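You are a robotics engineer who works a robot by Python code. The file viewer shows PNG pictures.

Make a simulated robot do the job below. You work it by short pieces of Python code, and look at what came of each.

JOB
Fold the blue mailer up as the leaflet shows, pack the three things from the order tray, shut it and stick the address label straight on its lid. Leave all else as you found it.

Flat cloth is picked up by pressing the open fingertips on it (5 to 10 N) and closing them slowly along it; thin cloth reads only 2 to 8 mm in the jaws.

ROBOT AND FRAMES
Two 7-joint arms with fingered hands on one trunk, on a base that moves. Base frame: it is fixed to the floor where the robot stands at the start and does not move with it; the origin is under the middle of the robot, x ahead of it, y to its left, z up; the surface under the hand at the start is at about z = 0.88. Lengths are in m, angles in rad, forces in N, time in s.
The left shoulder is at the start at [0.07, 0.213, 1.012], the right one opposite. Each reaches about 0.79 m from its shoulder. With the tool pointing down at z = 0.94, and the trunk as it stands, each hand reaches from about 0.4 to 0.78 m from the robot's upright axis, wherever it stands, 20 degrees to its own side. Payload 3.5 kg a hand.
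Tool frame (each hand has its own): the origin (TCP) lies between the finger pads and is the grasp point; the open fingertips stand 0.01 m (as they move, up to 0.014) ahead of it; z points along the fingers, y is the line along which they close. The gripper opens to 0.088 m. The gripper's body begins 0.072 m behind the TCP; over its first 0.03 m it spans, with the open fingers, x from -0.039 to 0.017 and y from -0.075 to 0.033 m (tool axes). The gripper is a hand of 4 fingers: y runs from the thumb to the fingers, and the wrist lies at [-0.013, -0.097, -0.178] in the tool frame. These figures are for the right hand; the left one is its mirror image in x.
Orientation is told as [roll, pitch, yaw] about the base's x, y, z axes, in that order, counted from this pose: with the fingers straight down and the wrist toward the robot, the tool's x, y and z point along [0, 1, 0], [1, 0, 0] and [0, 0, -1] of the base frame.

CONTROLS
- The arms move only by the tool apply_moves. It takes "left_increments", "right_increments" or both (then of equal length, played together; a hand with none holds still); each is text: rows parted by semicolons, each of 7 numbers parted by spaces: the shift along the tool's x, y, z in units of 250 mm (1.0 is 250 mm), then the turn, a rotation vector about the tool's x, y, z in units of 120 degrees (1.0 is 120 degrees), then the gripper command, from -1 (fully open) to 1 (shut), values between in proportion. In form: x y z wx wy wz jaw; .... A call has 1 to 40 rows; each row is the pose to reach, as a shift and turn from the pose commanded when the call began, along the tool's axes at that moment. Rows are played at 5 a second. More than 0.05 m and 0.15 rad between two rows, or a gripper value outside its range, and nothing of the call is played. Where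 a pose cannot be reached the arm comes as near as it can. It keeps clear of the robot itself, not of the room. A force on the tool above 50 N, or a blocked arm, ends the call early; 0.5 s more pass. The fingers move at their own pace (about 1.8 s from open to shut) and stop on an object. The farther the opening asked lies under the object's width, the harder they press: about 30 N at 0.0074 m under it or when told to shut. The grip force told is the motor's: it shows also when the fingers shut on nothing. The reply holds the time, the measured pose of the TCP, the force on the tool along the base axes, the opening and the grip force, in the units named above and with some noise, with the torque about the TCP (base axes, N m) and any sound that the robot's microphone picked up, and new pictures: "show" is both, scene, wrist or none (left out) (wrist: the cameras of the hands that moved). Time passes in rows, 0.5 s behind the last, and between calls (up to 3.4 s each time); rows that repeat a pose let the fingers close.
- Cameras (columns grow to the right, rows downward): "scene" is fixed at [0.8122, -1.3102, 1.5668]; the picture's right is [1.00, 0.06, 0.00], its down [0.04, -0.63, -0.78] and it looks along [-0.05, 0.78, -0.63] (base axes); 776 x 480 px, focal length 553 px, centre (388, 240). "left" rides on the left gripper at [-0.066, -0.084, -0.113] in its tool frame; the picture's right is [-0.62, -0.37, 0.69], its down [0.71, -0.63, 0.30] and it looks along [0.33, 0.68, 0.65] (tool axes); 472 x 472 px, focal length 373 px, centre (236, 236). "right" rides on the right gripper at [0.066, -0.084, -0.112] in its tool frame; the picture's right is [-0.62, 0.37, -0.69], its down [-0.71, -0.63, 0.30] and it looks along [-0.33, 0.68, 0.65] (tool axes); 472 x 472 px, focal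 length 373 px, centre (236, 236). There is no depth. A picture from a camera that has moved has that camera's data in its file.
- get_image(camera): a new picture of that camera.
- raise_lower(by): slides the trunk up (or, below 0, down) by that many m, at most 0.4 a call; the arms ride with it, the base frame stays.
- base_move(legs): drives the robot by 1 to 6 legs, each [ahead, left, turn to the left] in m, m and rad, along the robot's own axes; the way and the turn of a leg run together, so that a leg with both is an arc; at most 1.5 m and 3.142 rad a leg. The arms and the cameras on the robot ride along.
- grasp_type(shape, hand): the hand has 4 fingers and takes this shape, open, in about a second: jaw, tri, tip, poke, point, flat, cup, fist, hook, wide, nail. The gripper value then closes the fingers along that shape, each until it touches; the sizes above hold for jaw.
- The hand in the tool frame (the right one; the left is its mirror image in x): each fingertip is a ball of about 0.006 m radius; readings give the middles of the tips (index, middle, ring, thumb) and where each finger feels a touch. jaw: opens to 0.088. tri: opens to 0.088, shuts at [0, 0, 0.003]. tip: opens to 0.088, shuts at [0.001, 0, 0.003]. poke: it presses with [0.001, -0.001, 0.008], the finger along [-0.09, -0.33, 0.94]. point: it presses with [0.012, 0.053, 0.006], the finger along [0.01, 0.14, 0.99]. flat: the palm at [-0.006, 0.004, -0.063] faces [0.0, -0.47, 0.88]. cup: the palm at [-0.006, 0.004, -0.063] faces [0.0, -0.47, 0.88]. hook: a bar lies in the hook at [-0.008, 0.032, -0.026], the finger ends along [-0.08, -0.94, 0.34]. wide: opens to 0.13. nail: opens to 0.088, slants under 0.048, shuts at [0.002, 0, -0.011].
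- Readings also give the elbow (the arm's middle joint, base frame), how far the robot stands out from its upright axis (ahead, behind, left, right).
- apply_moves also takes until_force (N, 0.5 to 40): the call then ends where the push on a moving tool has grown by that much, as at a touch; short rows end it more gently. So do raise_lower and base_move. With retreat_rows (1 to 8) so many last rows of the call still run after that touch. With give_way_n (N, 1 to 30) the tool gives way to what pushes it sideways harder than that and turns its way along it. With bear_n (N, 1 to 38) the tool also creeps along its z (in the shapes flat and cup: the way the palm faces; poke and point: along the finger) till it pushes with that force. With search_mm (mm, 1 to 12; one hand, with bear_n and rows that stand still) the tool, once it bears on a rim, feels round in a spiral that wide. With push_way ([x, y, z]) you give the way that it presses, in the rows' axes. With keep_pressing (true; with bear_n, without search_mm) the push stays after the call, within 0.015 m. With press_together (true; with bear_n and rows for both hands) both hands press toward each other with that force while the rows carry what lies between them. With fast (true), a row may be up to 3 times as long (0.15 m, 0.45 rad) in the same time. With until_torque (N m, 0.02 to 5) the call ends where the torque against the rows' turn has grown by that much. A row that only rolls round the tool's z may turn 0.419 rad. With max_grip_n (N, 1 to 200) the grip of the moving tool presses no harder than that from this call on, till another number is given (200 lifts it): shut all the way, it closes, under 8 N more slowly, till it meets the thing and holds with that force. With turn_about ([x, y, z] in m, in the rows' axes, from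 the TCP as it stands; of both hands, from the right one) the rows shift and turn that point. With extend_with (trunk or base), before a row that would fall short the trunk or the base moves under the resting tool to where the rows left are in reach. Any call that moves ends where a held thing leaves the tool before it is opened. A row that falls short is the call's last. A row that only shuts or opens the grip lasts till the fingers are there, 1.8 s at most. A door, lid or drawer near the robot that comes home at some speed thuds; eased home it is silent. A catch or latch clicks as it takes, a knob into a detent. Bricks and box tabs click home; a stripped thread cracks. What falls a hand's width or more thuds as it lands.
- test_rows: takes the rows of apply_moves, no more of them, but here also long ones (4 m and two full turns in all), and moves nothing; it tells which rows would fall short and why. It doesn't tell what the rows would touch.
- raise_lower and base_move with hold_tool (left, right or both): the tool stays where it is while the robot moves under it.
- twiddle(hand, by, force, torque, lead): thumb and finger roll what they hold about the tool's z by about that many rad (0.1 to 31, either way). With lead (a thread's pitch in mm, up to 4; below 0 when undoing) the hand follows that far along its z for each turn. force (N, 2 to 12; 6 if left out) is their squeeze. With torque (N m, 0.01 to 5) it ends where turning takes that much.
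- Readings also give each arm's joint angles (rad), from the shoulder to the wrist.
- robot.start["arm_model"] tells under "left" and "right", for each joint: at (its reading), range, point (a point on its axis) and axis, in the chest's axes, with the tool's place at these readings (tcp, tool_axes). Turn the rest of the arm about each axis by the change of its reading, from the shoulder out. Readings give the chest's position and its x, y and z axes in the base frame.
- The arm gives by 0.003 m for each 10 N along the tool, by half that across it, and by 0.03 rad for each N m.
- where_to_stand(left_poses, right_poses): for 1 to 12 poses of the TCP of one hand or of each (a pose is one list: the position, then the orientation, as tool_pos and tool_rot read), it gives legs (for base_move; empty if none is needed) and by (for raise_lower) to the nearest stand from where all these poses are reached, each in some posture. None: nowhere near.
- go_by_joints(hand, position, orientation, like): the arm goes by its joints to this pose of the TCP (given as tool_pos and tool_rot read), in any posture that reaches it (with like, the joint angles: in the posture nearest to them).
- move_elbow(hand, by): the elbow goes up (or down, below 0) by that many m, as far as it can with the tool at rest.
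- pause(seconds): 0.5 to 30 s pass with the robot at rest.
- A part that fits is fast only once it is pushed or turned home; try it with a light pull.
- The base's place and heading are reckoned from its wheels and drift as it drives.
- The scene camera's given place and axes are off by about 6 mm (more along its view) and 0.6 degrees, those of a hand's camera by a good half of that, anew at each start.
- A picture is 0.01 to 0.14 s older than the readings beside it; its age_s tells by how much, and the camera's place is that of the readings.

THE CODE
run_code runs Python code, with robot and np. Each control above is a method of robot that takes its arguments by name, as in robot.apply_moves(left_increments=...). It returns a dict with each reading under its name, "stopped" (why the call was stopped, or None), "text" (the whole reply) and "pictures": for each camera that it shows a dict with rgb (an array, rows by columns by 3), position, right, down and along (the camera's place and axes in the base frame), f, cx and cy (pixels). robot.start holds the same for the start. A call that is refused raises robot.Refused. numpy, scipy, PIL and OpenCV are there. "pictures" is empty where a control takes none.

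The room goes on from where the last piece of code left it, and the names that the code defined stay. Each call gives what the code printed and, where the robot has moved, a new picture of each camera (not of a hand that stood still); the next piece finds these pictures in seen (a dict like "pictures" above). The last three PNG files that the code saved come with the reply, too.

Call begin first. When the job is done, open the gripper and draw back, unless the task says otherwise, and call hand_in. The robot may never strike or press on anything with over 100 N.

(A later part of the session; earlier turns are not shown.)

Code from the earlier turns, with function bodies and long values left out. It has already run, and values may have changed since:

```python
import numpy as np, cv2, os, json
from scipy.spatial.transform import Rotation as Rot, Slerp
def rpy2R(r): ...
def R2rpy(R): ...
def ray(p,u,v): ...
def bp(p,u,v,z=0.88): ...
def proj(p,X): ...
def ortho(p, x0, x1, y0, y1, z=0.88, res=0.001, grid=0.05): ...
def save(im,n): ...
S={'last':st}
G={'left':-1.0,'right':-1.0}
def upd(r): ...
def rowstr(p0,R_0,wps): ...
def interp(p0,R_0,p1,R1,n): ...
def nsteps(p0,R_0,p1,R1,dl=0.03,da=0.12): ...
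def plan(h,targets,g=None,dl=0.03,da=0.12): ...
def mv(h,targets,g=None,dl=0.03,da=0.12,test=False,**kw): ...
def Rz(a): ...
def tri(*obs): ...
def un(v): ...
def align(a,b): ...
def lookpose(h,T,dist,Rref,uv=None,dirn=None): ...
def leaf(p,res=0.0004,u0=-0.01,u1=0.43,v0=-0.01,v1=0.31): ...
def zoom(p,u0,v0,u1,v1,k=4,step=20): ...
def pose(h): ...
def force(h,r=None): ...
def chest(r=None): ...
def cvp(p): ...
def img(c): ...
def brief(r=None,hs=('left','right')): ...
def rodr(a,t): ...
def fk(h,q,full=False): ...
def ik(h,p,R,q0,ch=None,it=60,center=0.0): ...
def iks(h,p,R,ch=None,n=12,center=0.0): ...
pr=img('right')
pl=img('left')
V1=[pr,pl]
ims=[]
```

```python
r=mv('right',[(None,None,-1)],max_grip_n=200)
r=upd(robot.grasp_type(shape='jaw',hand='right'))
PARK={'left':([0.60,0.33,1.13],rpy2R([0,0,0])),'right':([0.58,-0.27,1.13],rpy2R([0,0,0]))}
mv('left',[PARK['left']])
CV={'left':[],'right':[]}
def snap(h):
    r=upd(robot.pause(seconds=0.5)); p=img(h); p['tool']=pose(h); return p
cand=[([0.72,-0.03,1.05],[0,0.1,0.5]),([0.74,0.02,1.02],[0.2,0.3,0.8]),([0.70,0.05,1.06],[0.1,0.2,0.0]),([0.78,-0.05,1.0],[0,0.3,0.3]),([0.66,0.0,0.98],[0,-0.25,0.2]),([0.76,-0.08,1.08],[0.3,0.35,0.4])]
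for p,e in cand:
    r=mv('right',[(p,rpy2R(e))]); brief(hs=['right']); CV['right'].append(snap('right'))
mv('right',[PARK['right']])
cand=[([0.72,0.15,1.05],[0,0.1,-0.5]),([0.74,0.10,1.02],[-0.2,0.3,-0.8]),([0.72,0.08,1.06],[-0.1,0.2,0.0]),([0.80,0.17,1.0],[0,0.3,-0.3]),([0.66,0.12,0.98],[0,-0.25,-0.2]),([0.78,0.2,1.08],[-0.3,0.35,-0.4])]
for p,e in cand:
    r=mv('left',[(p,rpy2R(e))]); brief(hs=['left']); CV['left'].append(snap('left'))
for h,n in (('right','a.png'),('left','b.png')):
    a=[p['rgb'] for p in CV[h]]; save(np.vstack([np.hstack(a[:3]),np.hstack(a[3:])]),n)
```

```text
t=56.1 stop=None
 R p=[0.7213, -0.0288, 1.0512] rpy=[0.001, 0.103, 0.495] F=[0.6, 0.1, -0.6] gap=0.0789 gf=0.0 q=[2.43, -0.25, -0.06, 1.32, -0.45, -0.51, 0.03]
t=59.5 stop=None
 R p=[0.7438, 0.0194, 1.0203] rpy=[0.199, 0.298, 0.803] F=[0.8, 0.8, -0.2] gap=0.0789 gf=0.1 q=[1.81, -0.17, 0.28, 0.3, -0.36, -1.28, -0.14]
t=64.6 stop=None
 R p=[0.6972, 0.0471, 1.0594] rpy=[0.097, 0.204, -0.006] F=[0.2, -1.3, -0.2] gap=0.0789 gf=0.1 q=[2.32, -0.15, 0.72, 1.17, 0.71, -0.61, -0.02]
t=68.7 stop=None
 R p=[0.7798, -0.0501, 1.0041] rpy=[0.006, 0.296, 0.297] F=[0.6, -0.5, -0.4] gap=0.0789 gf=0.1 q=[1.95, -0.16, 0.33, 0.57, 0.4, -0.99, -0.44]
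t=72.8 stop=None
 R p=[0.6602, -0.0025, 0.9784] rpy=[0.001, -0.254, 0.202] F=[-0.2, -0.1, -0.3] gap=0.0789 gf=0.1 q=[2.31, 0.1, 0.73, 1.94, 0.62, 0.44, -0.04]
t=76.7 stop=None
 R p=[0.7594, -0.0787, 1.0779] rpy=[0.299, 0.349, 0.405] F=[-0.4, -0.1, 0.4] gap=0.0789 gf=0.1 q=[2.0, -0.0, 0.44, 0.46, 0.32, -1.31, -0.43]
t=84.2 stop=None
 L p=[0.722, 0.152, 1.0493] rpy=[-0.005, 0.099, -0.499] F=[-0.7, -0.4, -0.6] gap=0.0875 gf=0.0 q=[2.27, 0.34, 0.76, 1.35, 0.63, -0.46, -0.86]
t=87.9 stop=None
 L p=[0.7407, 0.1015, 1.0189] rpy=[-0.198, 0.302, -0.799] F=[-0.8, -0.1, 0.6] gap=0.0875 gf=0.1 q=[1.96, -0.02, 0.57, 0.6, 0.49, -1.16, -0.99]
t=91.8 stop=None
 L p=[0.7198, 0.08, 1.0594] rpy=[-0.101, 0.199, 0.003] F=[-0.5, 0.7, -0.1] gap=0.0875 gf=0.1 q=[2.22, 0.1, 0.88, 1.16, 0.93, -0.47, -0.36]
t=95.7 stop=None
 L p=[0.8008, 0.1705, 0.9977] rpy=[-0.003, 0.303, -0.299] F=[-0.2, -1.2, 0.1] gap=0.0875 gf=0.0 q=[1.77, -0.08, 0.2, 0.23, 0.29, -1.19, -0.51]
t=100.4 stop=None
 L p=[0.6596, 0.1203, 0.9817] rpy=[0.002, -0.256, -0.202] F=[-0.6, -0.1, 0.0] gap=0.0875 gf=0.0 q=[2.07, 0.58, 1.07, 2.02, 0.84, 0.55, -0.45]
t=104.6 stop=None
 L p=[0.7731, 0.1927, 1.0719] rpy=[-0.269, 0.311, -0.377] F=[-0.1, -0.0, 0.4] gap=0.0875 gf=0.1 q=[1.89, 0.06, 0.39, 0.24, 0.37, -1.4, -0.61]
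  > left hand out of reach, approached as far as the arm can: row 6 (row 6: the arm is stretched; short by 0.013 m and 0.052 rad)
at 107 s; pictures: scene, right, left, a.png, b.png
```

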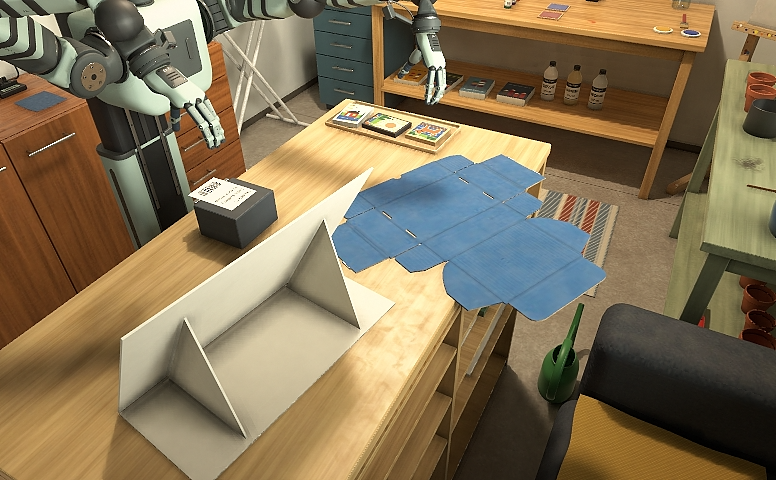

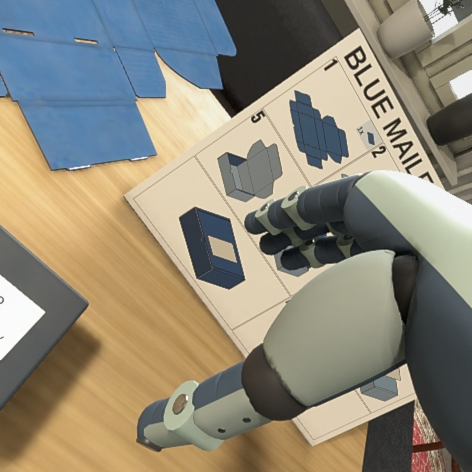

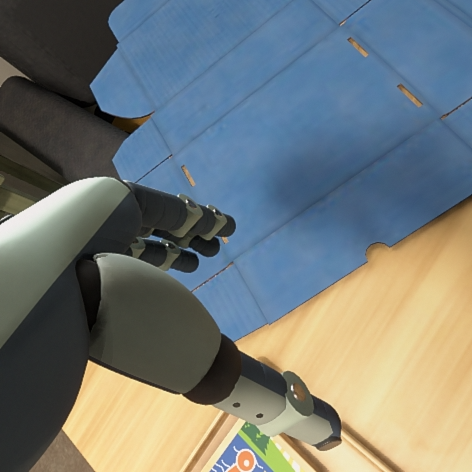

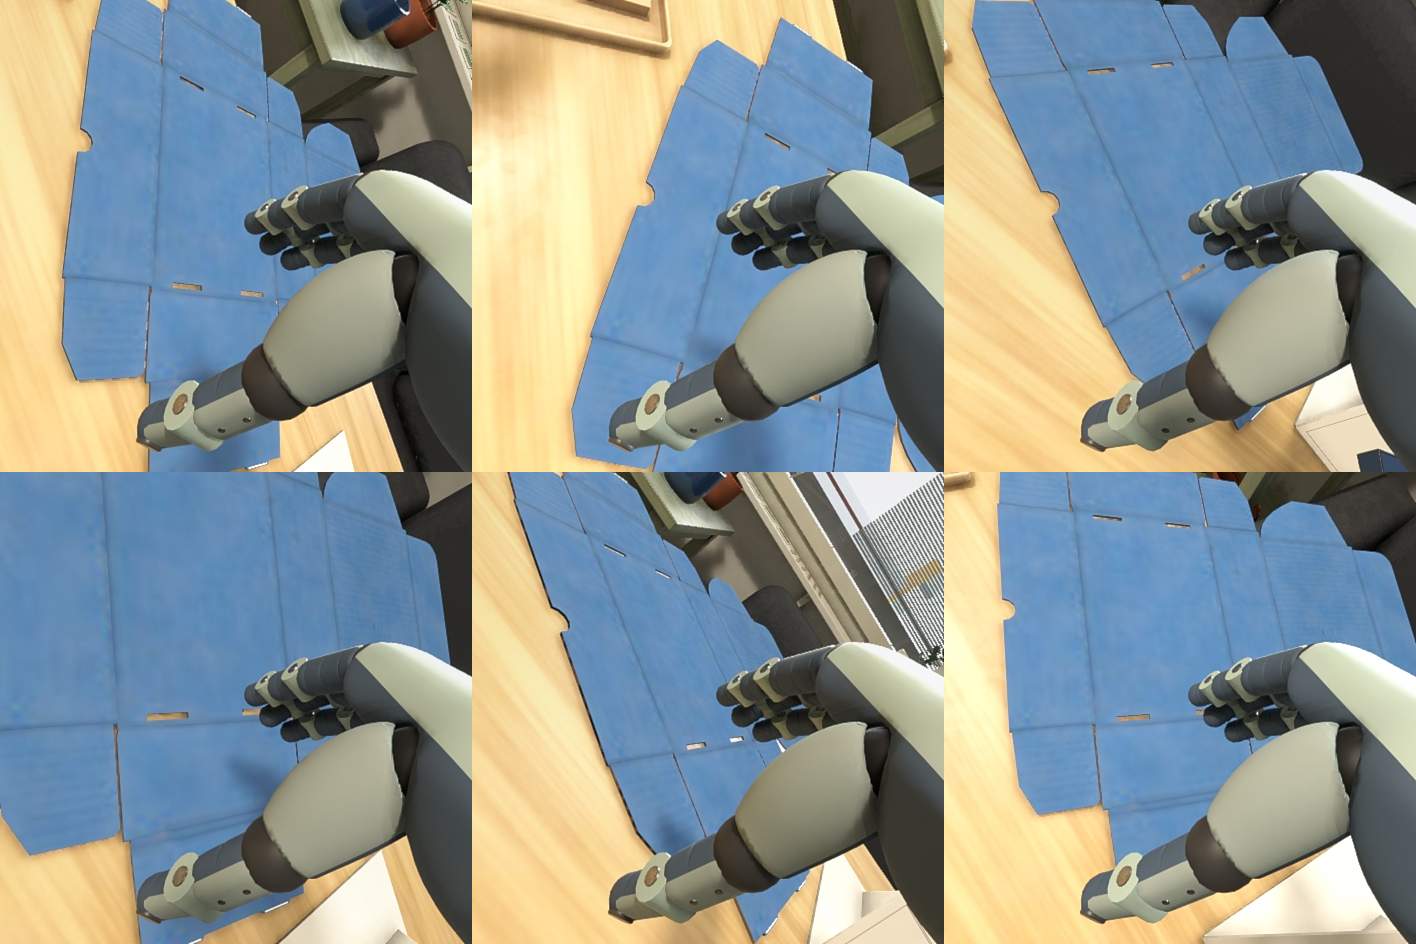

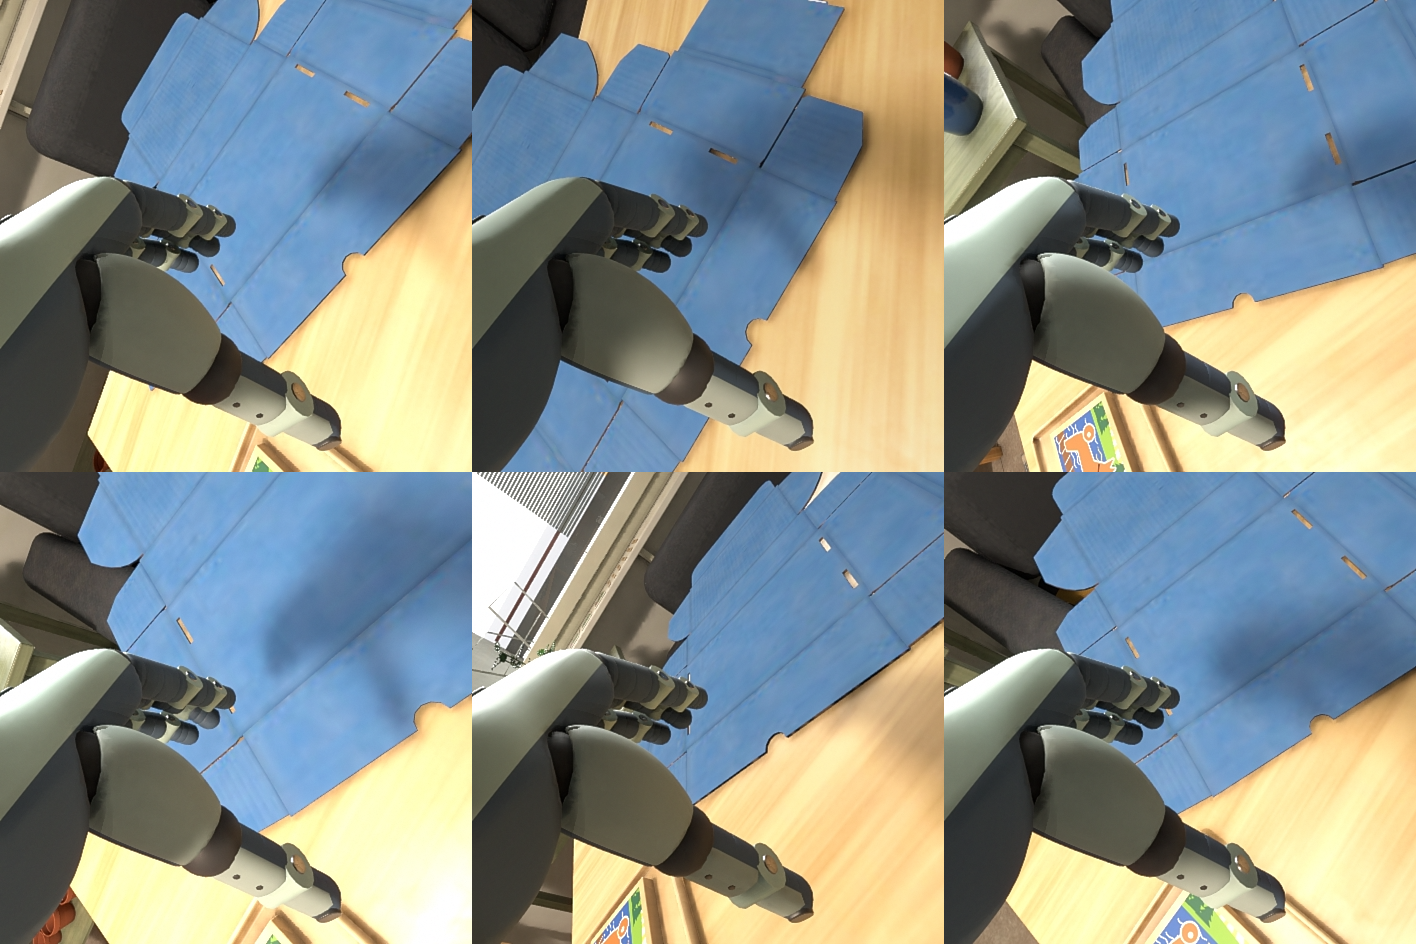

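```python
from scipy.optimize import least_squares
polyR=np.array([[240,205],[290,180],[380,165],[472,205],[472,472],[400,472],[395,372],[290,425],[225,445],[140,458],[132,420],[170,378],[238,350],[275,305],[282,272],[255,255]],np.int32)
MASK={'right':cv2.fillPoly(np.zeros((472,472),np.uint8),[polyR],255)}
pL=polyR.copy(); pL[:,0]=477-pL[:,0]; pL[:,1]+=0
MASK['left']=cv2.fillPoly(np.zeros((472,472),np.uint8),[pL],255)
for h in MASK: MASK[h]=cv2.dilate(MASK[h],np.ones((9,9),np.uint8))
def patch(p,X,half,res=0.0005,h=None):
    n=int(half/res); a=np.arange(-n,n+1)*res
    A,B=np.meshgrid(-a,-a,indexing='ij')
    P=np.stack([X[0]+A,X[1]+B,np.full_like(A,X[2])],-1)
    uv=proj(p,P).astype(np.float32)
    im=cv2.remap(p['rgb'],uv[...,0],uv[...,1],cv2.INTER_CUBIC).astype(np.float32)
    H,W=p['rgb'].shape[:2]
    bad=(uv[...,0]<0)|(uv[...,0]>W-1)|(uv[...,1]<0)|(uv[...,1]>H-1)
    if h in MASK: bad|=cv2.remap(MASK[h],uv[...,0],uv[...,1],cv2.INTER_NEAREST)>0
    g=(im[...,2]-im[...,0])/(im.sum(-1)+30)
    return g.astype(np.float32),bad
feats=[[0.823,-0.031],[0.897,-0.066],[0.912,0.170],[0.988,0.136],[0.772,0.112],[0.708,-0.061],[0.861,0.274],[0.731,-0.162],[0.858,-0.221],[0.757,-0.088],[0.91,0.255],[0.949,0.322],[1.0,-0.113],[0.90,-0.152]]
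views=[('right',p) for p in CV['right']+[V1[0]]]+[('left',p) for p in CV['left']+[V1[1]]]
obs=[]
for j,f in enumerate(feats):
    X=np.array(f+[0.882]); ps=[]
    for i,(h,p) in enumerate(views):
        g,bad=patch(p,X,0.034,h=h); g0,b0=patch(p,X,0.02,h=h)
        if not b0.any() and bad.mean()<0.2:
            o=np.array(p['position'])-X; ps.append((o[2]/np.linalg.norm(o)**2,i,g,g0))
    if len(ps)<3: continue
    ref=max(ps,key=lambda t:t[0])
    for s,i,g,g0 in ps:
        m=cv2.matchTemplate(g,ref[3],cv2.TM_CCOEFF_NORMED); _,mx,_,loc=cv2.minMaxLoc(m)
        if mx<0.75: continue
        c=(m.shape[0]-1)/2; Y=X+[-(loc[1]-c)*0.0005,-(loc[0]-c)*0.0005,0]
        obs.append((j,i,proj(views[i][1],Y)))
print(len(obs),np.bincount([o[0] for o in obs]))
def corr(p,x):
    Rc=np.array([p['right'],p['down'],p['along']]).T
    q=dict(p); q['position']=np.array(p['position'])+Rc@x[:3]
    Rn=Rc@Rot.from_rotvec(x[3:6]).as_matrix(); q['right'],q['down'],q['along']=Rn.T
    return q
nf=len(feats)
def resid(x):
    c={'right':x[:6],'left':x[6:12]}; z=x[12]; F=x[13:].reshape(-1,2)
    vs=[corr(p,c[h]) for h,p in views]
    r=[proj(vs[i],np.r_[F[j],z])-uv for j,i,uv in obs]
    return np.r_[np.concatenate(r),x[:3]/0.004,x[3:6]/0.006,x[6:9]/0.004,x[9:12]/0.006,(F-np.array(feats)).ravel()/0.05]
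x0=np.r_[np.zeros(12),0.882,np.ravel(feats)]
so=least_squares(resid,x0,loss='soft_l1')
print(np.round(so.x[:13],4)); print('rms',np.sqrt(np.mean(resid(x0)[:2*len(obs)]**2)),np.sqrt(np.mean(so.fun[:2*len(obs)]**2)),np.median(np.abs(so.fun[:2*len(obs)])))
print(np.round(so.x[13:].reshape(-1,2),4))
print(S['last']['right_fingertips'])
```

```text
47 [10  6  6  6  9  3  0  0  0  4  0  0  3]
[-1.700e-03  1.500e-03  9.000e-04 -1.000e-04 -1.700e-03 -3.200e-03
 -6.000e-04  1.100e-03 -1.300e-03  3.400e-03 -8.000e-04  4.500e-03
  8.827e-01]
rms 1.8245953950741167 0.8174905662807841 0.49269020062753555
[[ 0.8204 -0.0318]
 [ 0.8965 -0.0658]
 [ 0.9058  0.1676]
 [ 0.9847  0.136 ]
 [ 0.7685  0.1104]
 [ 0.7052 -0.0625]
 [ 0.861   0.274 ]
 [ 0.731  -0.162 ]
 [ 0.858  -0.221 ]
 [ 0.7546 -0.0886]
 [ 0.91    0.255 ]
 [ 0.949   0.322 ]
 [ 1.0013 -0.1147]
 [ 0.9    -0.152 ]]
[[0.0057, 0.0498, 0.0018], [-0.0092, 0.0497, 0.0033], [-0.023, 0.0504, 0.0013], [-0.0002, -0.0499, 0.001]]
at 107 s; pictures: none, as the robot has not moved
```

```python
CC={'right':so.x[:6].copy(),'left':so.x[6:12].copy(),'scene':np.zeros(6)}
def img(c):
    p=corr(cvp(robot.get_image(camera=c)['pictures'][c]),CC[c]); p['cam']=c; return p
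BX=dict(c=np.array([0.9019,0.0515,0.8827]),a=np.radians(-23.4))
def B(x,y,z=0.0,bx=None):
    bx=bx or BX; return bx['c']+Rz(bx['a'])@np.array([x,y,z])
def toB(P): return Rz(-BX['a'])@(np.array(P)-BX['c'])
def orthoB(vs,x0=-0.17,x1=0.39,y0=-0.29,y1=0.29,z=0,res=0.0005,grid=0.05):
    X,Y=np.meshgrid(np.arange(x1,x0,-res),np.arange(y1,y0,-res),indexing='ij')
    P=BX['c']+np.stack([X,Y,np.full_like(X,z)],-1)@Rz(BX['a']).T
    acc=np.zeros(X.shape+(3,)); W=np.zeros(X.shape)+1e-12
    for h,p in vs:
        uv=proj(p,P).astype(np.float32); H_,W_=p['rgb'].shape[:2]
        ok=(uv[...,0]>1)&(uv[...,0]<W_-2)&(uv[...,1]>1)&(uv[...,1]<H_-2)&((P-p['position'])@p['along']>0)
        if h in MASK: ok&=cv2.remap(MASK[h],uv[...,0],uv[...,1],cv2.INTER_NEAREST)==0
        o=p['position']-P; w=ok*(o[...,2]/np.linalg.norm(o,axis=-1)**3/10)**4
        acc+=w[...,None]*cv2.remap(p['rgb'],uv[...,0],uv[...,1],cv2.INTER_CUBIC); W+=w
    im=np.ascontiguousarray(np.clip(acc/W[...,None],0,255).astype(np.uint8))
    if grid:
        for x in np.arange(np.ceil(x0/grid)*grid,x1,grid):
            r=int(round((x1-x)/res)); cv2.putText(im,'%.2f'%x,(2,r+4),0,0.4,(255,0,0),1)
            for y in np.arange(np.ceil(y0/grid)*grid,y1,grid):
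                c=int(round((y1-y)/res)); cv2.drawMarker(im,(c,r),(255,0,0),cv2.MARKER_CROSS,5,1)
        for y in np.arange(np.ceil(y0/grid)*grid,y1,grid):
            c=int(round((y1-y)/res)); cv2.putText(im,'%.2f'%y,(c-16,12),0,0.4,(255,0,0),1)
    return im
cviews=[(h,corr(p,CC[h])) for h,p in views]
save(orthoB(cviews),'a.png')
save(zoom(CV['right'][4],20,80,200,400,k=4),'b.png')
save(zoom(CV['left'][4],220,140,472,340,k=5),'c.png')
```

```text
at 107 s; pictures: a.png, b.png, c.png
```

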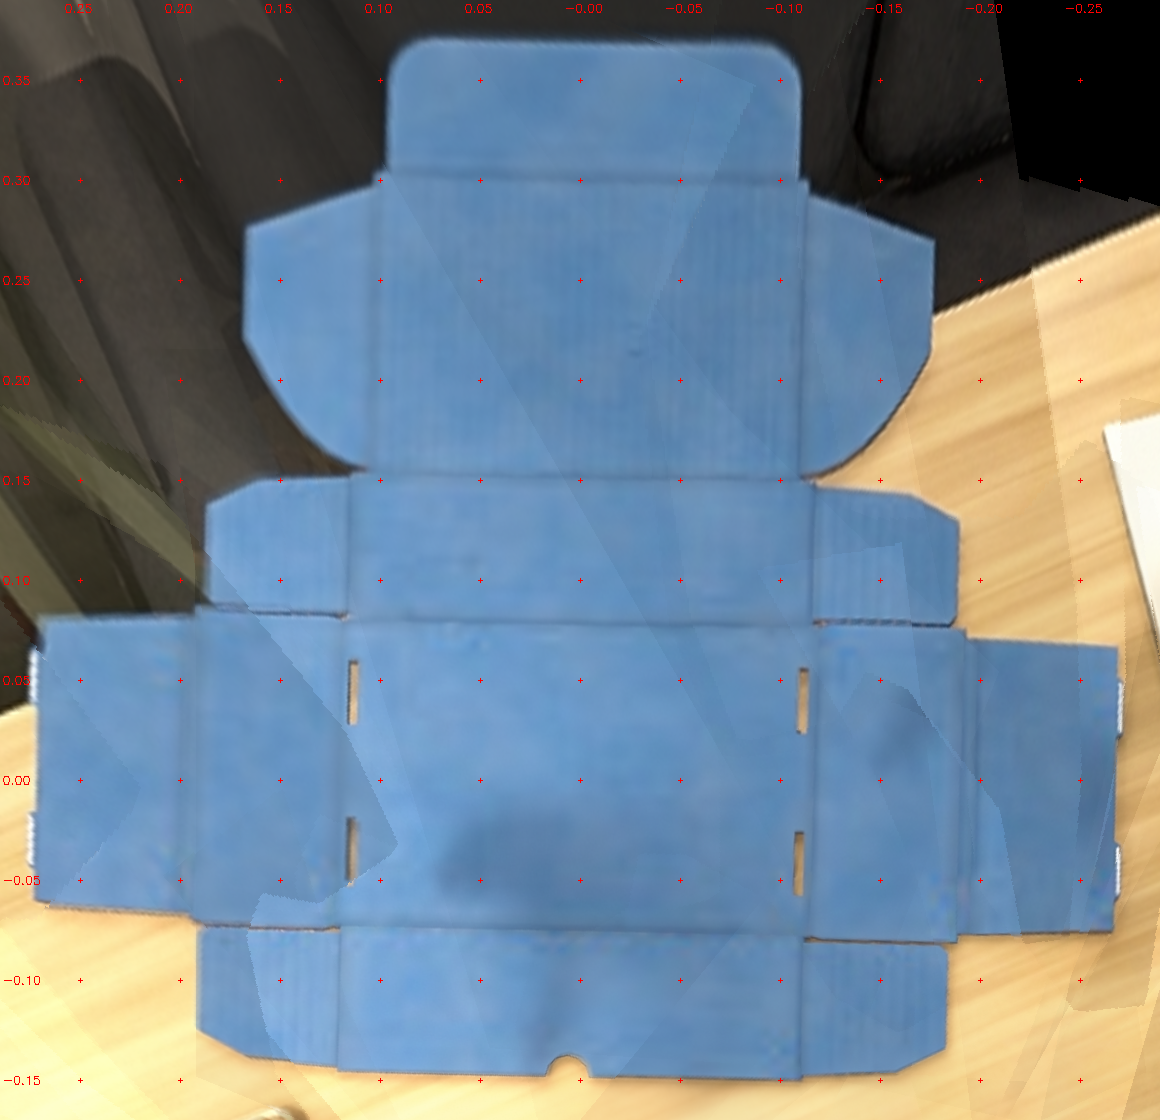

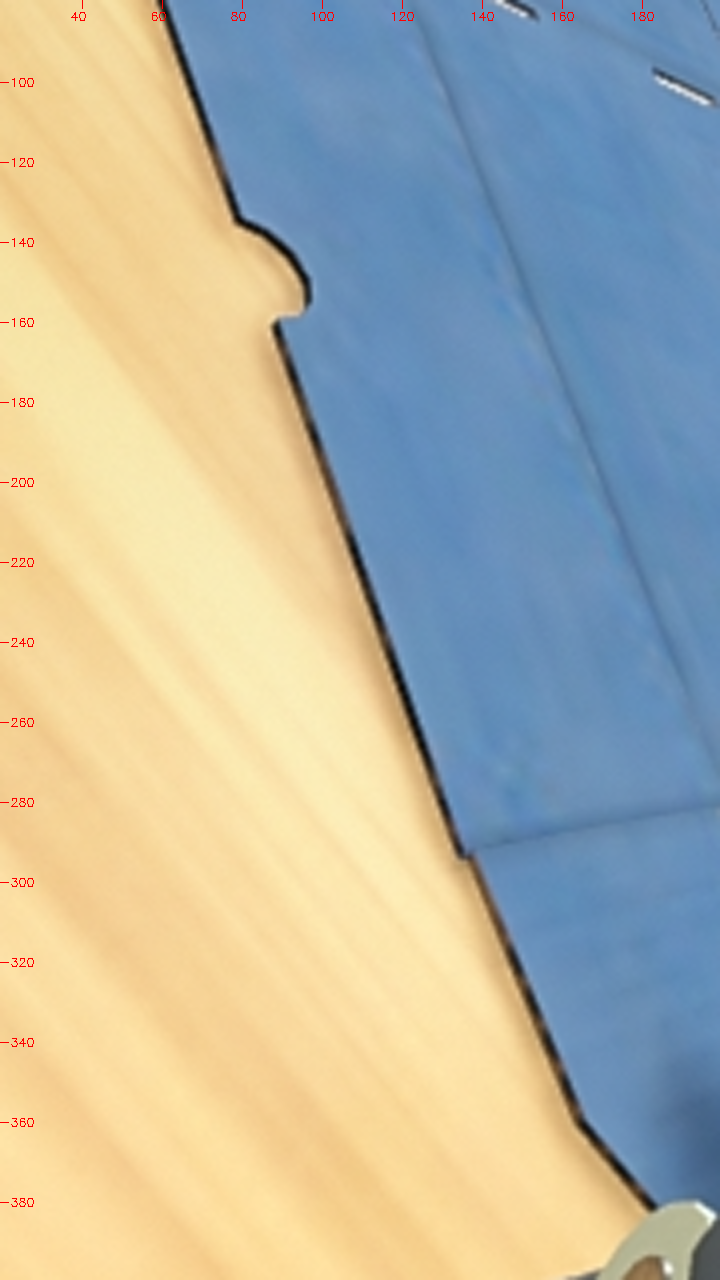

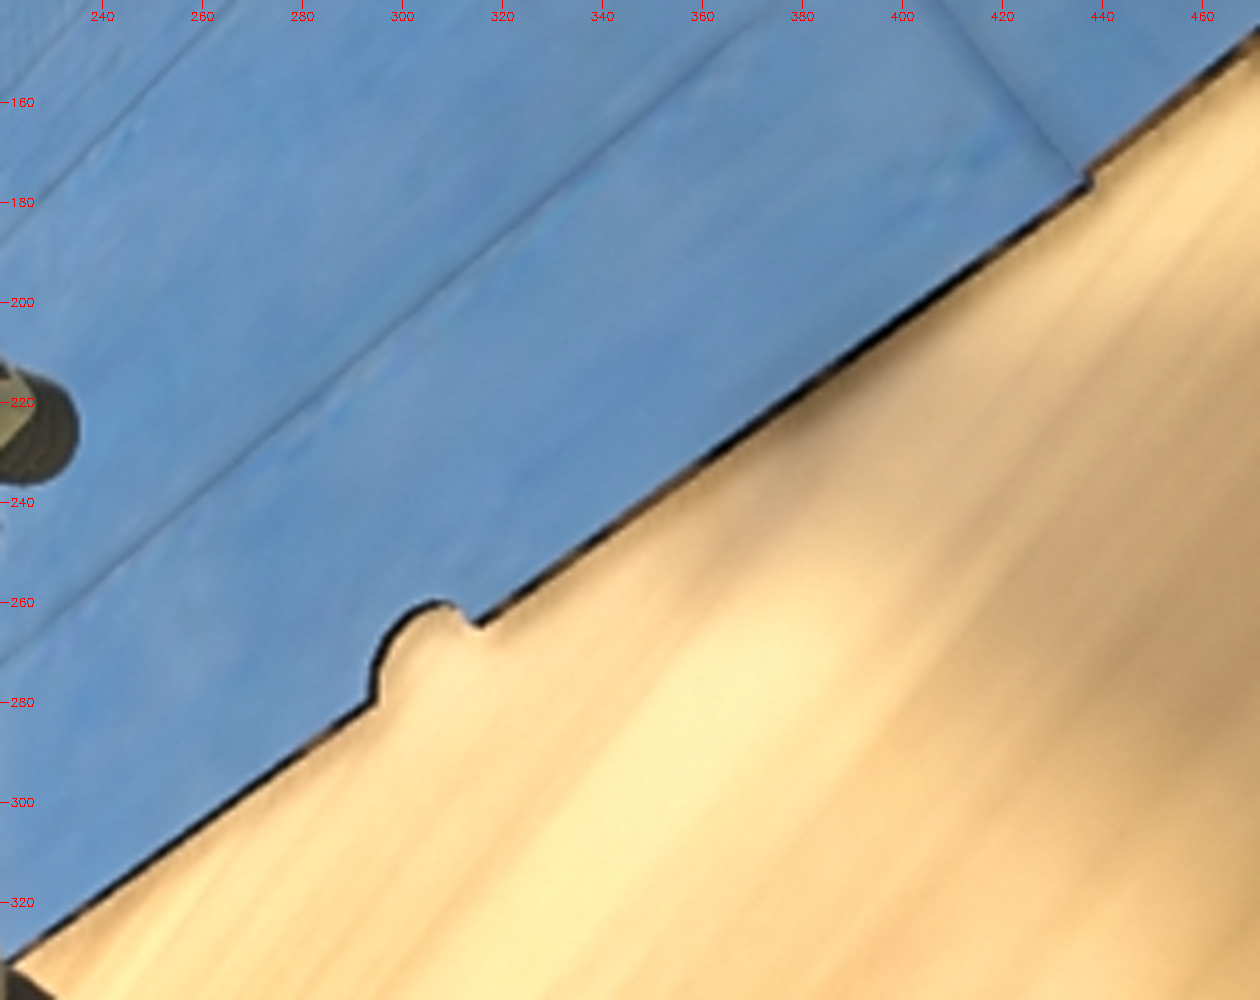

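```python
BX['c']=B(0.003,0.002); BX['a']=np.radians(-24.6)
r=mv('left',[([0.62,0.2,1.1],rpy2R([-0.2,0.3,0.0])),([0.45,0.10,1.05],rpy2R([-0.4,0.75,0.0]))]); brief()
pl=img('left')
save(ortho(pl,0.1,0.7,-0.4,0.4,z=0.12,res=0.001,grid=0.05),'a.png')
r=mv('right',[([0.56,-0.24,1.09],rpy2R([0.1,0.55,0.1]))]); brief()
pr=img('right'); DV=[pr]
save(ortho(pr,0.35,0.85,-0.35,0.15,z=0.88,res=0.0007,grid=0.05),'b.png')
```

```text
t=112.3 stop=None
 L p=[0.4451, 0.1006, 1.0503] rpy=[-0.403, 0.752, -0.004] F=[-0.4, -0.1, -1.3] gap=0.0875 gf=0.1 q=[2.28, 0.74, 1.28, 2.17, 1.08, -0.62, 0.27]
 R p=[0.5807, -0.2698, 1.1297] rpy=[0.004, 0.0, -0.004] F=[-0.4, -0.1, 0.4] gap=0.0789 gf=0.0 q=[2.94, 0.85, 0.59, 2.02, 1.03, -0.24, -0.56]
t=115.3 stop=None
 L p=[0.4462, 0.1026, 1.0502] rpy=[-0.404, 0.75, -0.007] F=[0.1, -0.1, 0.1] gap=0.0875 gf=0.1 q=[2.28, 0.74, 1.28, 2.17, 1.08, -0.62, 0.27]
 R p=[0.5601, -0.2406, 1.09] rpy=[0.096, 0.555, 0.098] F=[-0.4, 0.1, 0.4] gap=0.0789 gf=0.1 q=[2.61, 0.6, 0.65, 1.63, 1.17, -0.78, -0.76]
at 116 s; pictures: scene, right, left, a.png, b.png
```

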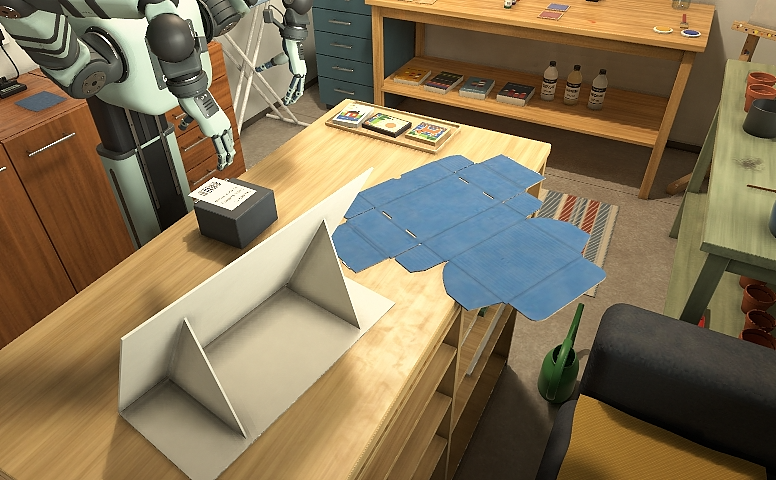

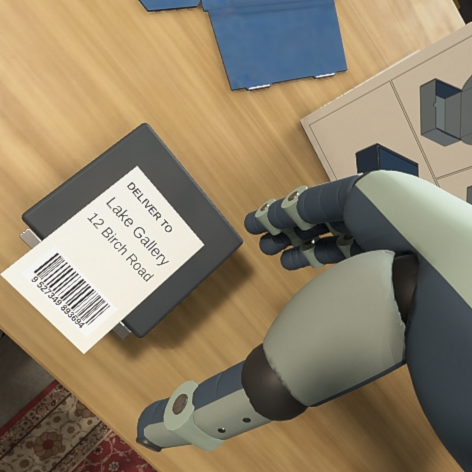

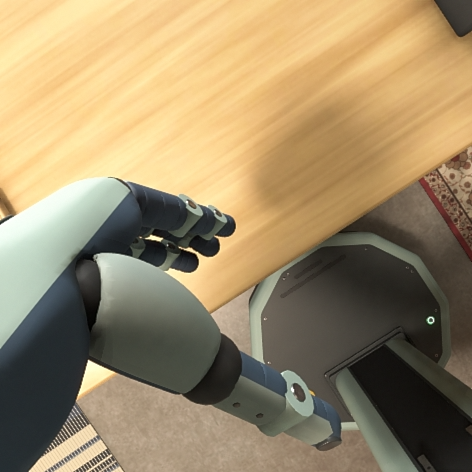

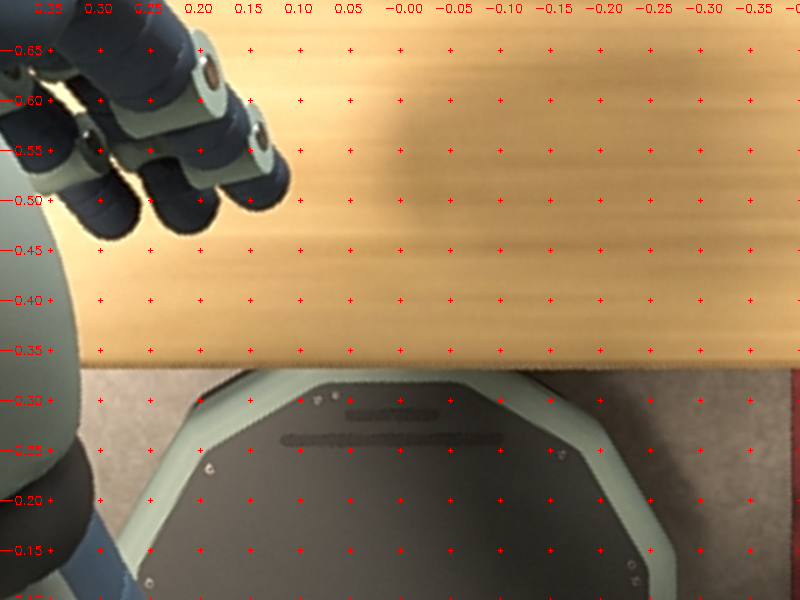

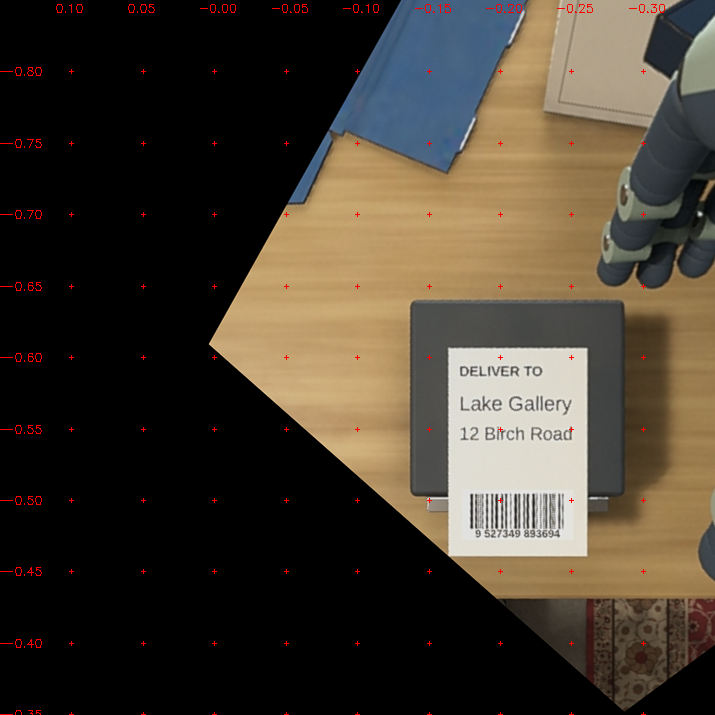

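```python
r=mv('left',[([0.60,0.2,1.08],rpy2R([0,0,-0.2]))])
r=mv('right',[([0.58,-0.22,1.12],rpy2R([0,0,0.1]))])
r=upd(robot.base_move(legs=[[0.04,0,0]])); brief(); print(r['robot x, y, heading'],chest()[0])
r=upd(robot.grasp_type(shape='poke',hand='left')); print(r['left_fingertips'])
r=mv('left',[([0.66,0.12,0.92],rpy2R([0,0,-0.3]))]); brief(hs=['left'])
r=mv('left',[([0.66,0.12,0.875],None)],dl=0.002,until_force=3); print(r['text'])
```

```text
t=125.4 stop=None
 L p=[0.6408, 0.2007, 1.0787] rpy=[0.0, 0.006, -0.194] F=[-0.5, -0.0, 0.7] gap=0.0875 gf=0.1 q=[2.44, 0.78, 1.08, 2.04, 1.1, -0.05, -0.51]
 R p=[0.6189, -0.2197, 1.1191] rpy=[-0.002, -0.001, 0.103] F=[-0.1, -0.3, -0.3] gap=0.0789 gf=0.1 q=[2.77, 0.86, 0.83, 2.07, 1.09, -0.19, -0.52]
[0.1463, -0.0421, -0.409] [0.15137882 0.01923521 1.1523    ]
[[-0.002, 0.004, 0.0028], [0.0085, -0.0026, -0.0379], [0.0214, -0.0054, -0.0418], [-0.0086, 0.0019, -0.0313]]
t=130.5 stop=None
 L p=[0.6626, 0.1193, 0.9193] rpy=[-0.006, 0.001, -0.299] F=[0.0, -0.3, 0.4] gap=0.0000 gf=0.1 q=[2.03, 0.54, 0.99, 1.98, 0.8, 0.34, -0.52]
clock: 135.3
left_tool_pos: [0.6521, -0.1527, 0.8885]
left_tool_rot: [-0.005, 0.001, -0.709]
left_contact_force: [0.1, -0.2, 0.8]
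left_moment: [0.02, -0.02, -0.01]
left_finger_gap: 0.0
left_gripper_force: 0.1
left_shape: poke
left_fingertips: [[-0.002, -0.0001, 0.0021], [0.0073, -0.0019, -0.0389], [0.0209, -0.006, -0.0454], [-0.0048, -0.0037, -0.035]]
left_touch: [[-0.0046, 0.0027, 0.0091], -, -, -]
left_joint angles: [1.963, 0.529, 0.949, 1.967, 0.74, 0.408, -0.543]
left_elbow: [0.5752, 0.148, 1.2364]
right_tool_pos: [0.4796, -0.4483, 1.119]
right_tool_rot: [0.0, -0.001, -0.307]
right_contact_force: [-0.2, 0.3, -0.1]
right_moment: [-0.01, 0.0, 0.03]
right_finger_gap: 0.0789
right_gripper_force: 0.1
right_shape: jaw
right_fingertips: [[0.0057, 0.0498, 0.0018], [-0.0092, 0.0497, 0.0033], [-0.023, 0.0504, 0.0013], [-0.0002, -0.0499, 0.001]]
right_joint angles: [2.768, 0.857, 0.831, 2.065, 1.087, -0.192, -0.527]
right_elbow: [0.1282, -0.4915, 1.3375]
left joints allow a turn about the tool's z of: [3.491, -1.92]
trunk travel left (down, up): [-0.714, 0.126]
robot x, y, heading: [0.1462, -0.042, -0.409]
stands out: [0.551, 0.265, 0.414, 0.498]
chest position: [0.145, -0.0422, 1.1502]
chest axes: [[0.9185, -0.3953, -0.0028], [0.3953, 0.9185, 0.0005], [0.0024, -0.0016, 1.0]]
stopped in row 19 (left hand): the force on the tool changed by as much as was asked; the commanded pose now lies on the row's line, as far along as the tool got
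at 136 s; pictures: scene, right, left
```

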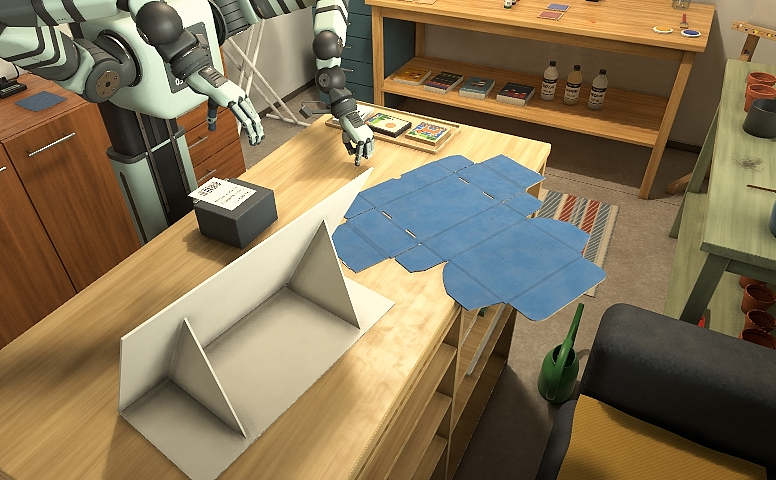

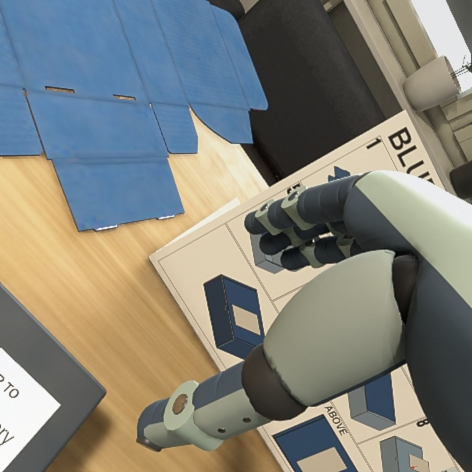

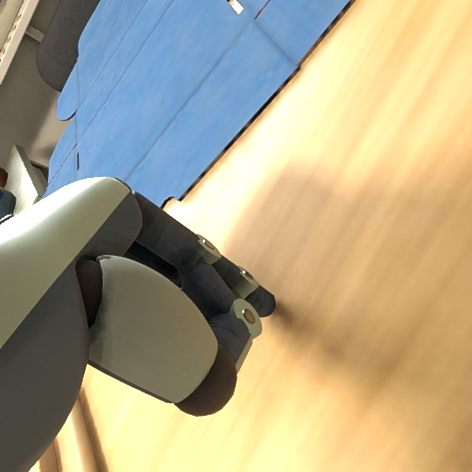

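```python
ZT=0.880
r=mv('left',[([0.66,0.12,0.98],rpy2R([0,0,-0.1]))])
r=upd(robot.grasp_type(shape='nail',hand='left'))
r=mv('left',[(None,None,0.0)]); print(r['left_fingertips'],r['left_finger_gap'])
p,R=lookpose('right',[0.66,0.12,1.0],0.2,rpy2R([0,0,0.9]),dirn=un([0.2,1,-0.3]),uv=(130,200))
print(p,R2rpy(R))
mv('right',[([0.62,-0.1,1.1],None),(p,R)],test=True)
```

```text
[[-0.001, 0.0282, -0.0113], [0.0079, -0.0028, -0.0398], [0.0215, -0.0059, -0.0459], [-0.0009, -0.0287, -0.0109]] 0.0445
[0.69956085 0.05350765 0.99988721] [ 0.33347982 -0.60840591  1.1847442 ]
every row is in reach
right fingertips at the last pose, as now bent (base frame): [[0.688, -0.197, 1.029], [0.7, -0.204, 1.026], [0.711, -0.213, 1.024], [0.634, -0.258, 0.972]]
at 143 s; pictures: scene, left
```

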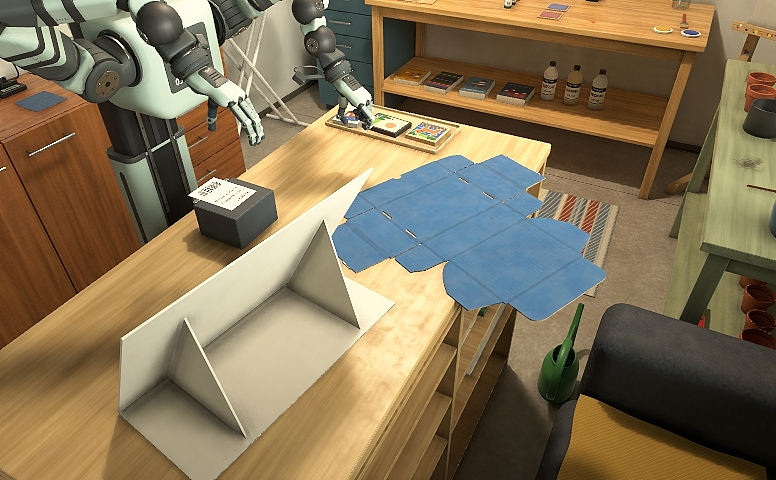

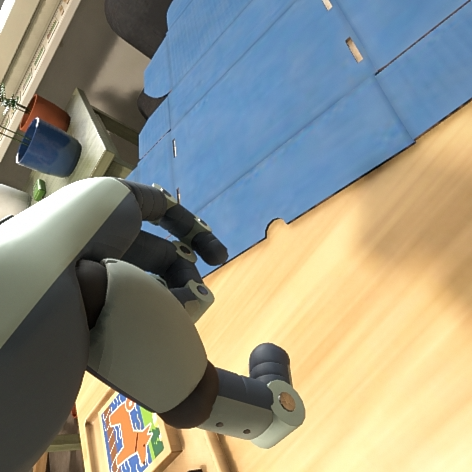

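```python
r=mv('left',[([0.68,0.19,1.0],rpy2R([0,0,0.0]))])
p,R=lookpose('right',[0.66,0.19,1.04],0.27,rpy2R([0,0,0.9]),dirn=un([0.1,1,-0.15]),uv=(130,200))
print(p,R2rpy(R))
mv('right',[([0.62,-0.1,1.1],None),(p,R)]); brief()
pr=img('right'); print(S['last']['left_fingertips'])
def sideview(p,h,x=0.0,y0=-0.15,y1=0.08,z0=-0.2,z1=0.03,res=0.00025):
    P,R=pose(h)
    Z,Y=np.meshgrid(np.arange(z0,z1,res),np.arange(y0,y1,res),indexing='ij')
    W=P+np.stack([np.full_like(Y,x),Y,Z],-1)@R.T
    uv=proj(p,W).astype(np.float32); im=cv2.remap(p['rgb'],uv[...,0],uv[...,1],cv2.INTER_CUBIC)
    for z in np.arange(z0,z1,0.02):
        cv2.putText(im,'%.2f'%z,(2,int((z-z0)/res)+4),0,0.4,(255,0,0),1)
        for y in np.arange(-0.14,y1,0.02): cv2.drawMarker(im,(int(round((y-y0)/res)),int(round((z-z0)/res))),(255,0,0),cv2.MARKER_CROSS,5,1)
    for y in np.arange(-0.14,y1,0.02): cv2.putText(im,'%.2f'%y,(int((y-y0)/res)-16,12),0,0.4,(255,0,0),1)
    for t in S['last'][h+'_fingertips']: cv2.circle(im,(int((t[1]-y0)/res),int((t[2]-z0)/res)),int(0.006/res),(0,255,0),1)
    return im
save(sideview(pr,'left'),'a.png')
```

```text
[0.6985329  0.05918976 1.04090032] [ 0.40494047 -0.7374721   1.23180543]
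t=150.7 stop=None
 L p=[0.6837, 0.1899, 0.9985] rpy=[0.002, 0.002, -0.003] F=[0.5, 0.2, 0.6] gap=0.0445 gf=0.0 q=[2.24, 0.62, 0.99, 1.94, 1.03, 0.18, -0.31]
 R p=[0.7005, 0.061, 1.0409] rpy=[0.406, -0.736, 1.23] F=[0.9, -0.1, -0.3] gap=0.0789 gf=0.1 q=[1.67, 0.5, 1.13, 1.3, -0.33, -0.74, -1.15]
[[-0.001, 0.0282, -0.0113], [0.0079, -0.0028, -0.0398], [0.0215, -0.0059, -0.0459], [-0.0009, -0.0287, -0.0109]]
at 152 s; pictures: scene, right, left, a.png
```

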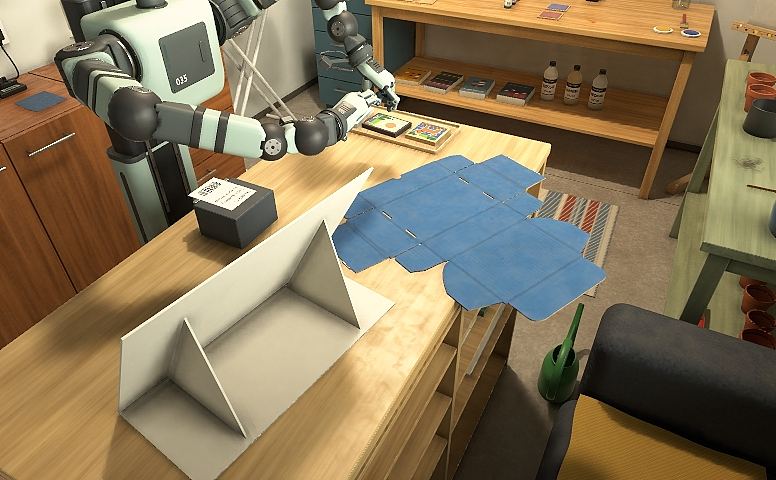

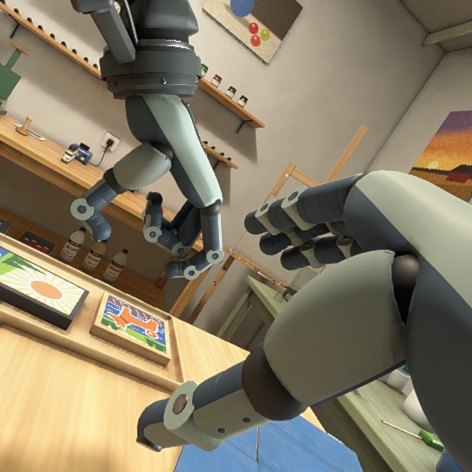

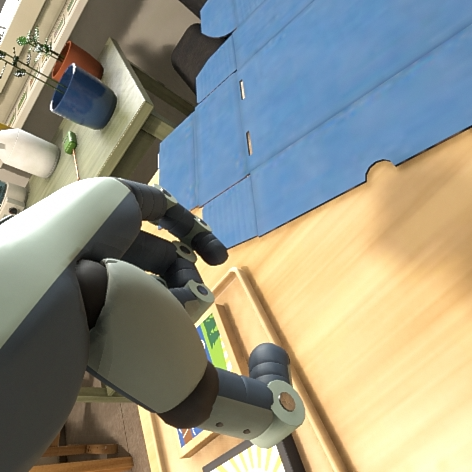

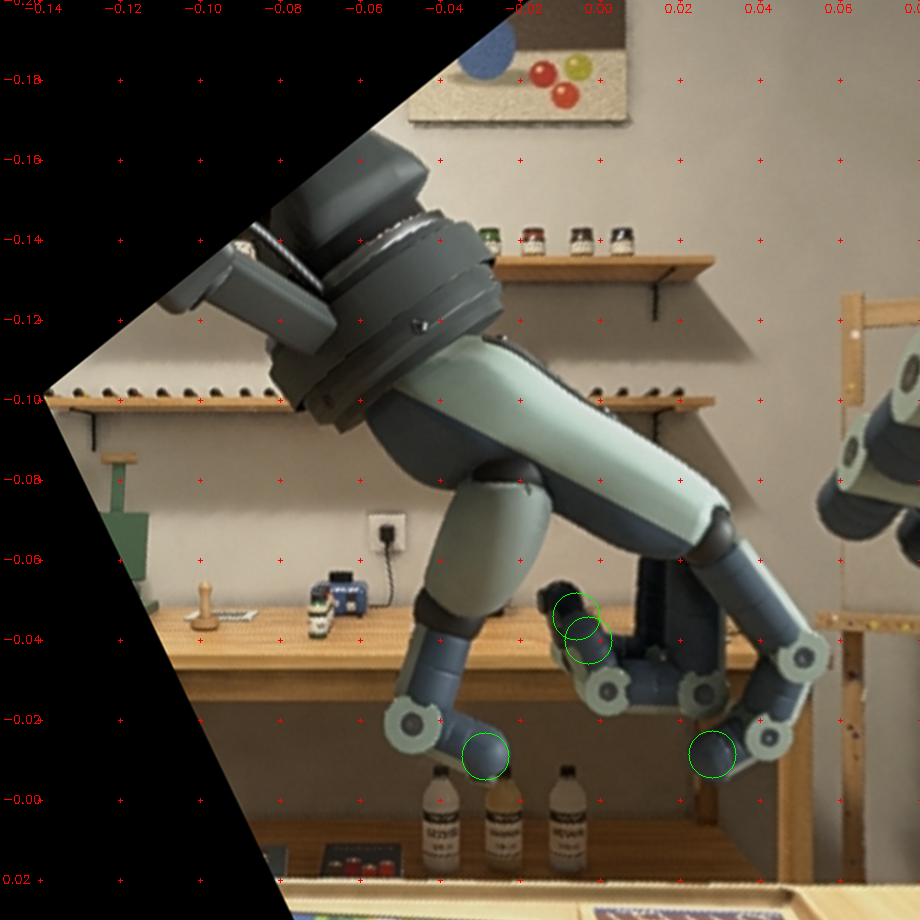

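```python
SV={}
kw=dict(y0=-0.10,y1=0.09,z0=-0.14,z1=0.03,res=0.0004)
def sv(name):
    upd(robot.pause(seconds=0.5)); p=img('right'); SV[name]=sideview(p,'left',**kw); cv2.putText(SV[name],name,(200,410),0,0.7,(0,0,255),2); print(name,S['last']['left_fingertips'],S['last']['left_finger_gap'])
save(sideview(pr,'left',y0=-0.06,y1=0.06,z0=-0.04,z1=0.01,res=0.0001),'c.png')
for sh,gs in (('tip',(-1,0,0.9)),('jaw',(-1,0,0.9)),('poke',(None,)),('point',(None,)),('hook',(None,))):
    upd(robot.grasp_type(shape=sh,hand='left')); G['left']=-1
    for g in gs:
        if g is not None: mv('left',[(None,None,g)])
        sv('%s %s'%(sh,g))
a=list(SV.values())
save(np.vstack([np.hstack(a[:3]),np.hstack(a[3:6])]),'a.png'); save(np.hstack(a[6:]),'b.png')
```

```text
tip -1 [[-0.0001, 0.0462, 0.0031], [0.0079, -0.0028, -0.0398], [0.0215, -0.0059, -0.0459], [0.0003, -0.0499, 0.0009]] 0.0821
tip 0 [[0.0002, 0.028, 0.0025], [0.0068, -0.0033, -0.0402], [0.0207, -0.0062, -0.0461], [0.0001, -0.029, 0.0018]] 0.0435
tip 0.9 [[-0.0015, 0.0074, 0.0051], [0.0072, -0.0032, -0.0396], [0.0215, -0.006, -0.0462], [0.0001, -0.0087, 0.0015]] 0.0043
jaw -1 [[-0.0044, 0.0465, 0.0032], [0.0098, 0.0504, 0.0043], [0.0229, 0.0496, 0.0002], [-0.0009, -0.0501, 0.0013]] 0.081
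jaw 0 [[-0.0045, 0.0273, 0.003], [0.0094, 0.0285, 0.0032], [0.0227, 0.0296, 0.0004], [0.0008, -0.0293, 0.0018]] 0.0438
jaw 0.9 [[-0.0053, 0.0081, 0.0028], [0.0087, 0.0076, 0.0033], [0.0229, 0.0097, -0.0003], [0.0, -0.0081, 0.0021]] 0.0041
poke None [[-0.0019, -0.0008, 0.003], [0.006, -0.0036, -0.0404], [0.0209, -0.0063, -0.0461], [-0.0049, -0.003, -0.0335]] 0.0
point None [[-0.0117, 0.0537, 0.0005], [0.0082, -0.0066, -0.0491], [0.0213, -0.0076, -0.0532], [-0.0145, 0.0259, -0.0218]] 0.0
hook None [[-0.0067, 0.0276, -0.0133], [0.0077, 0.0313, -0.0079], [0.0237, 0.0257, -0.0128], [-0.0411, 0.0407, -0.0349]] 0.0403
at 187 s; pictures: scene, left, c.png, a.png, b.png
```

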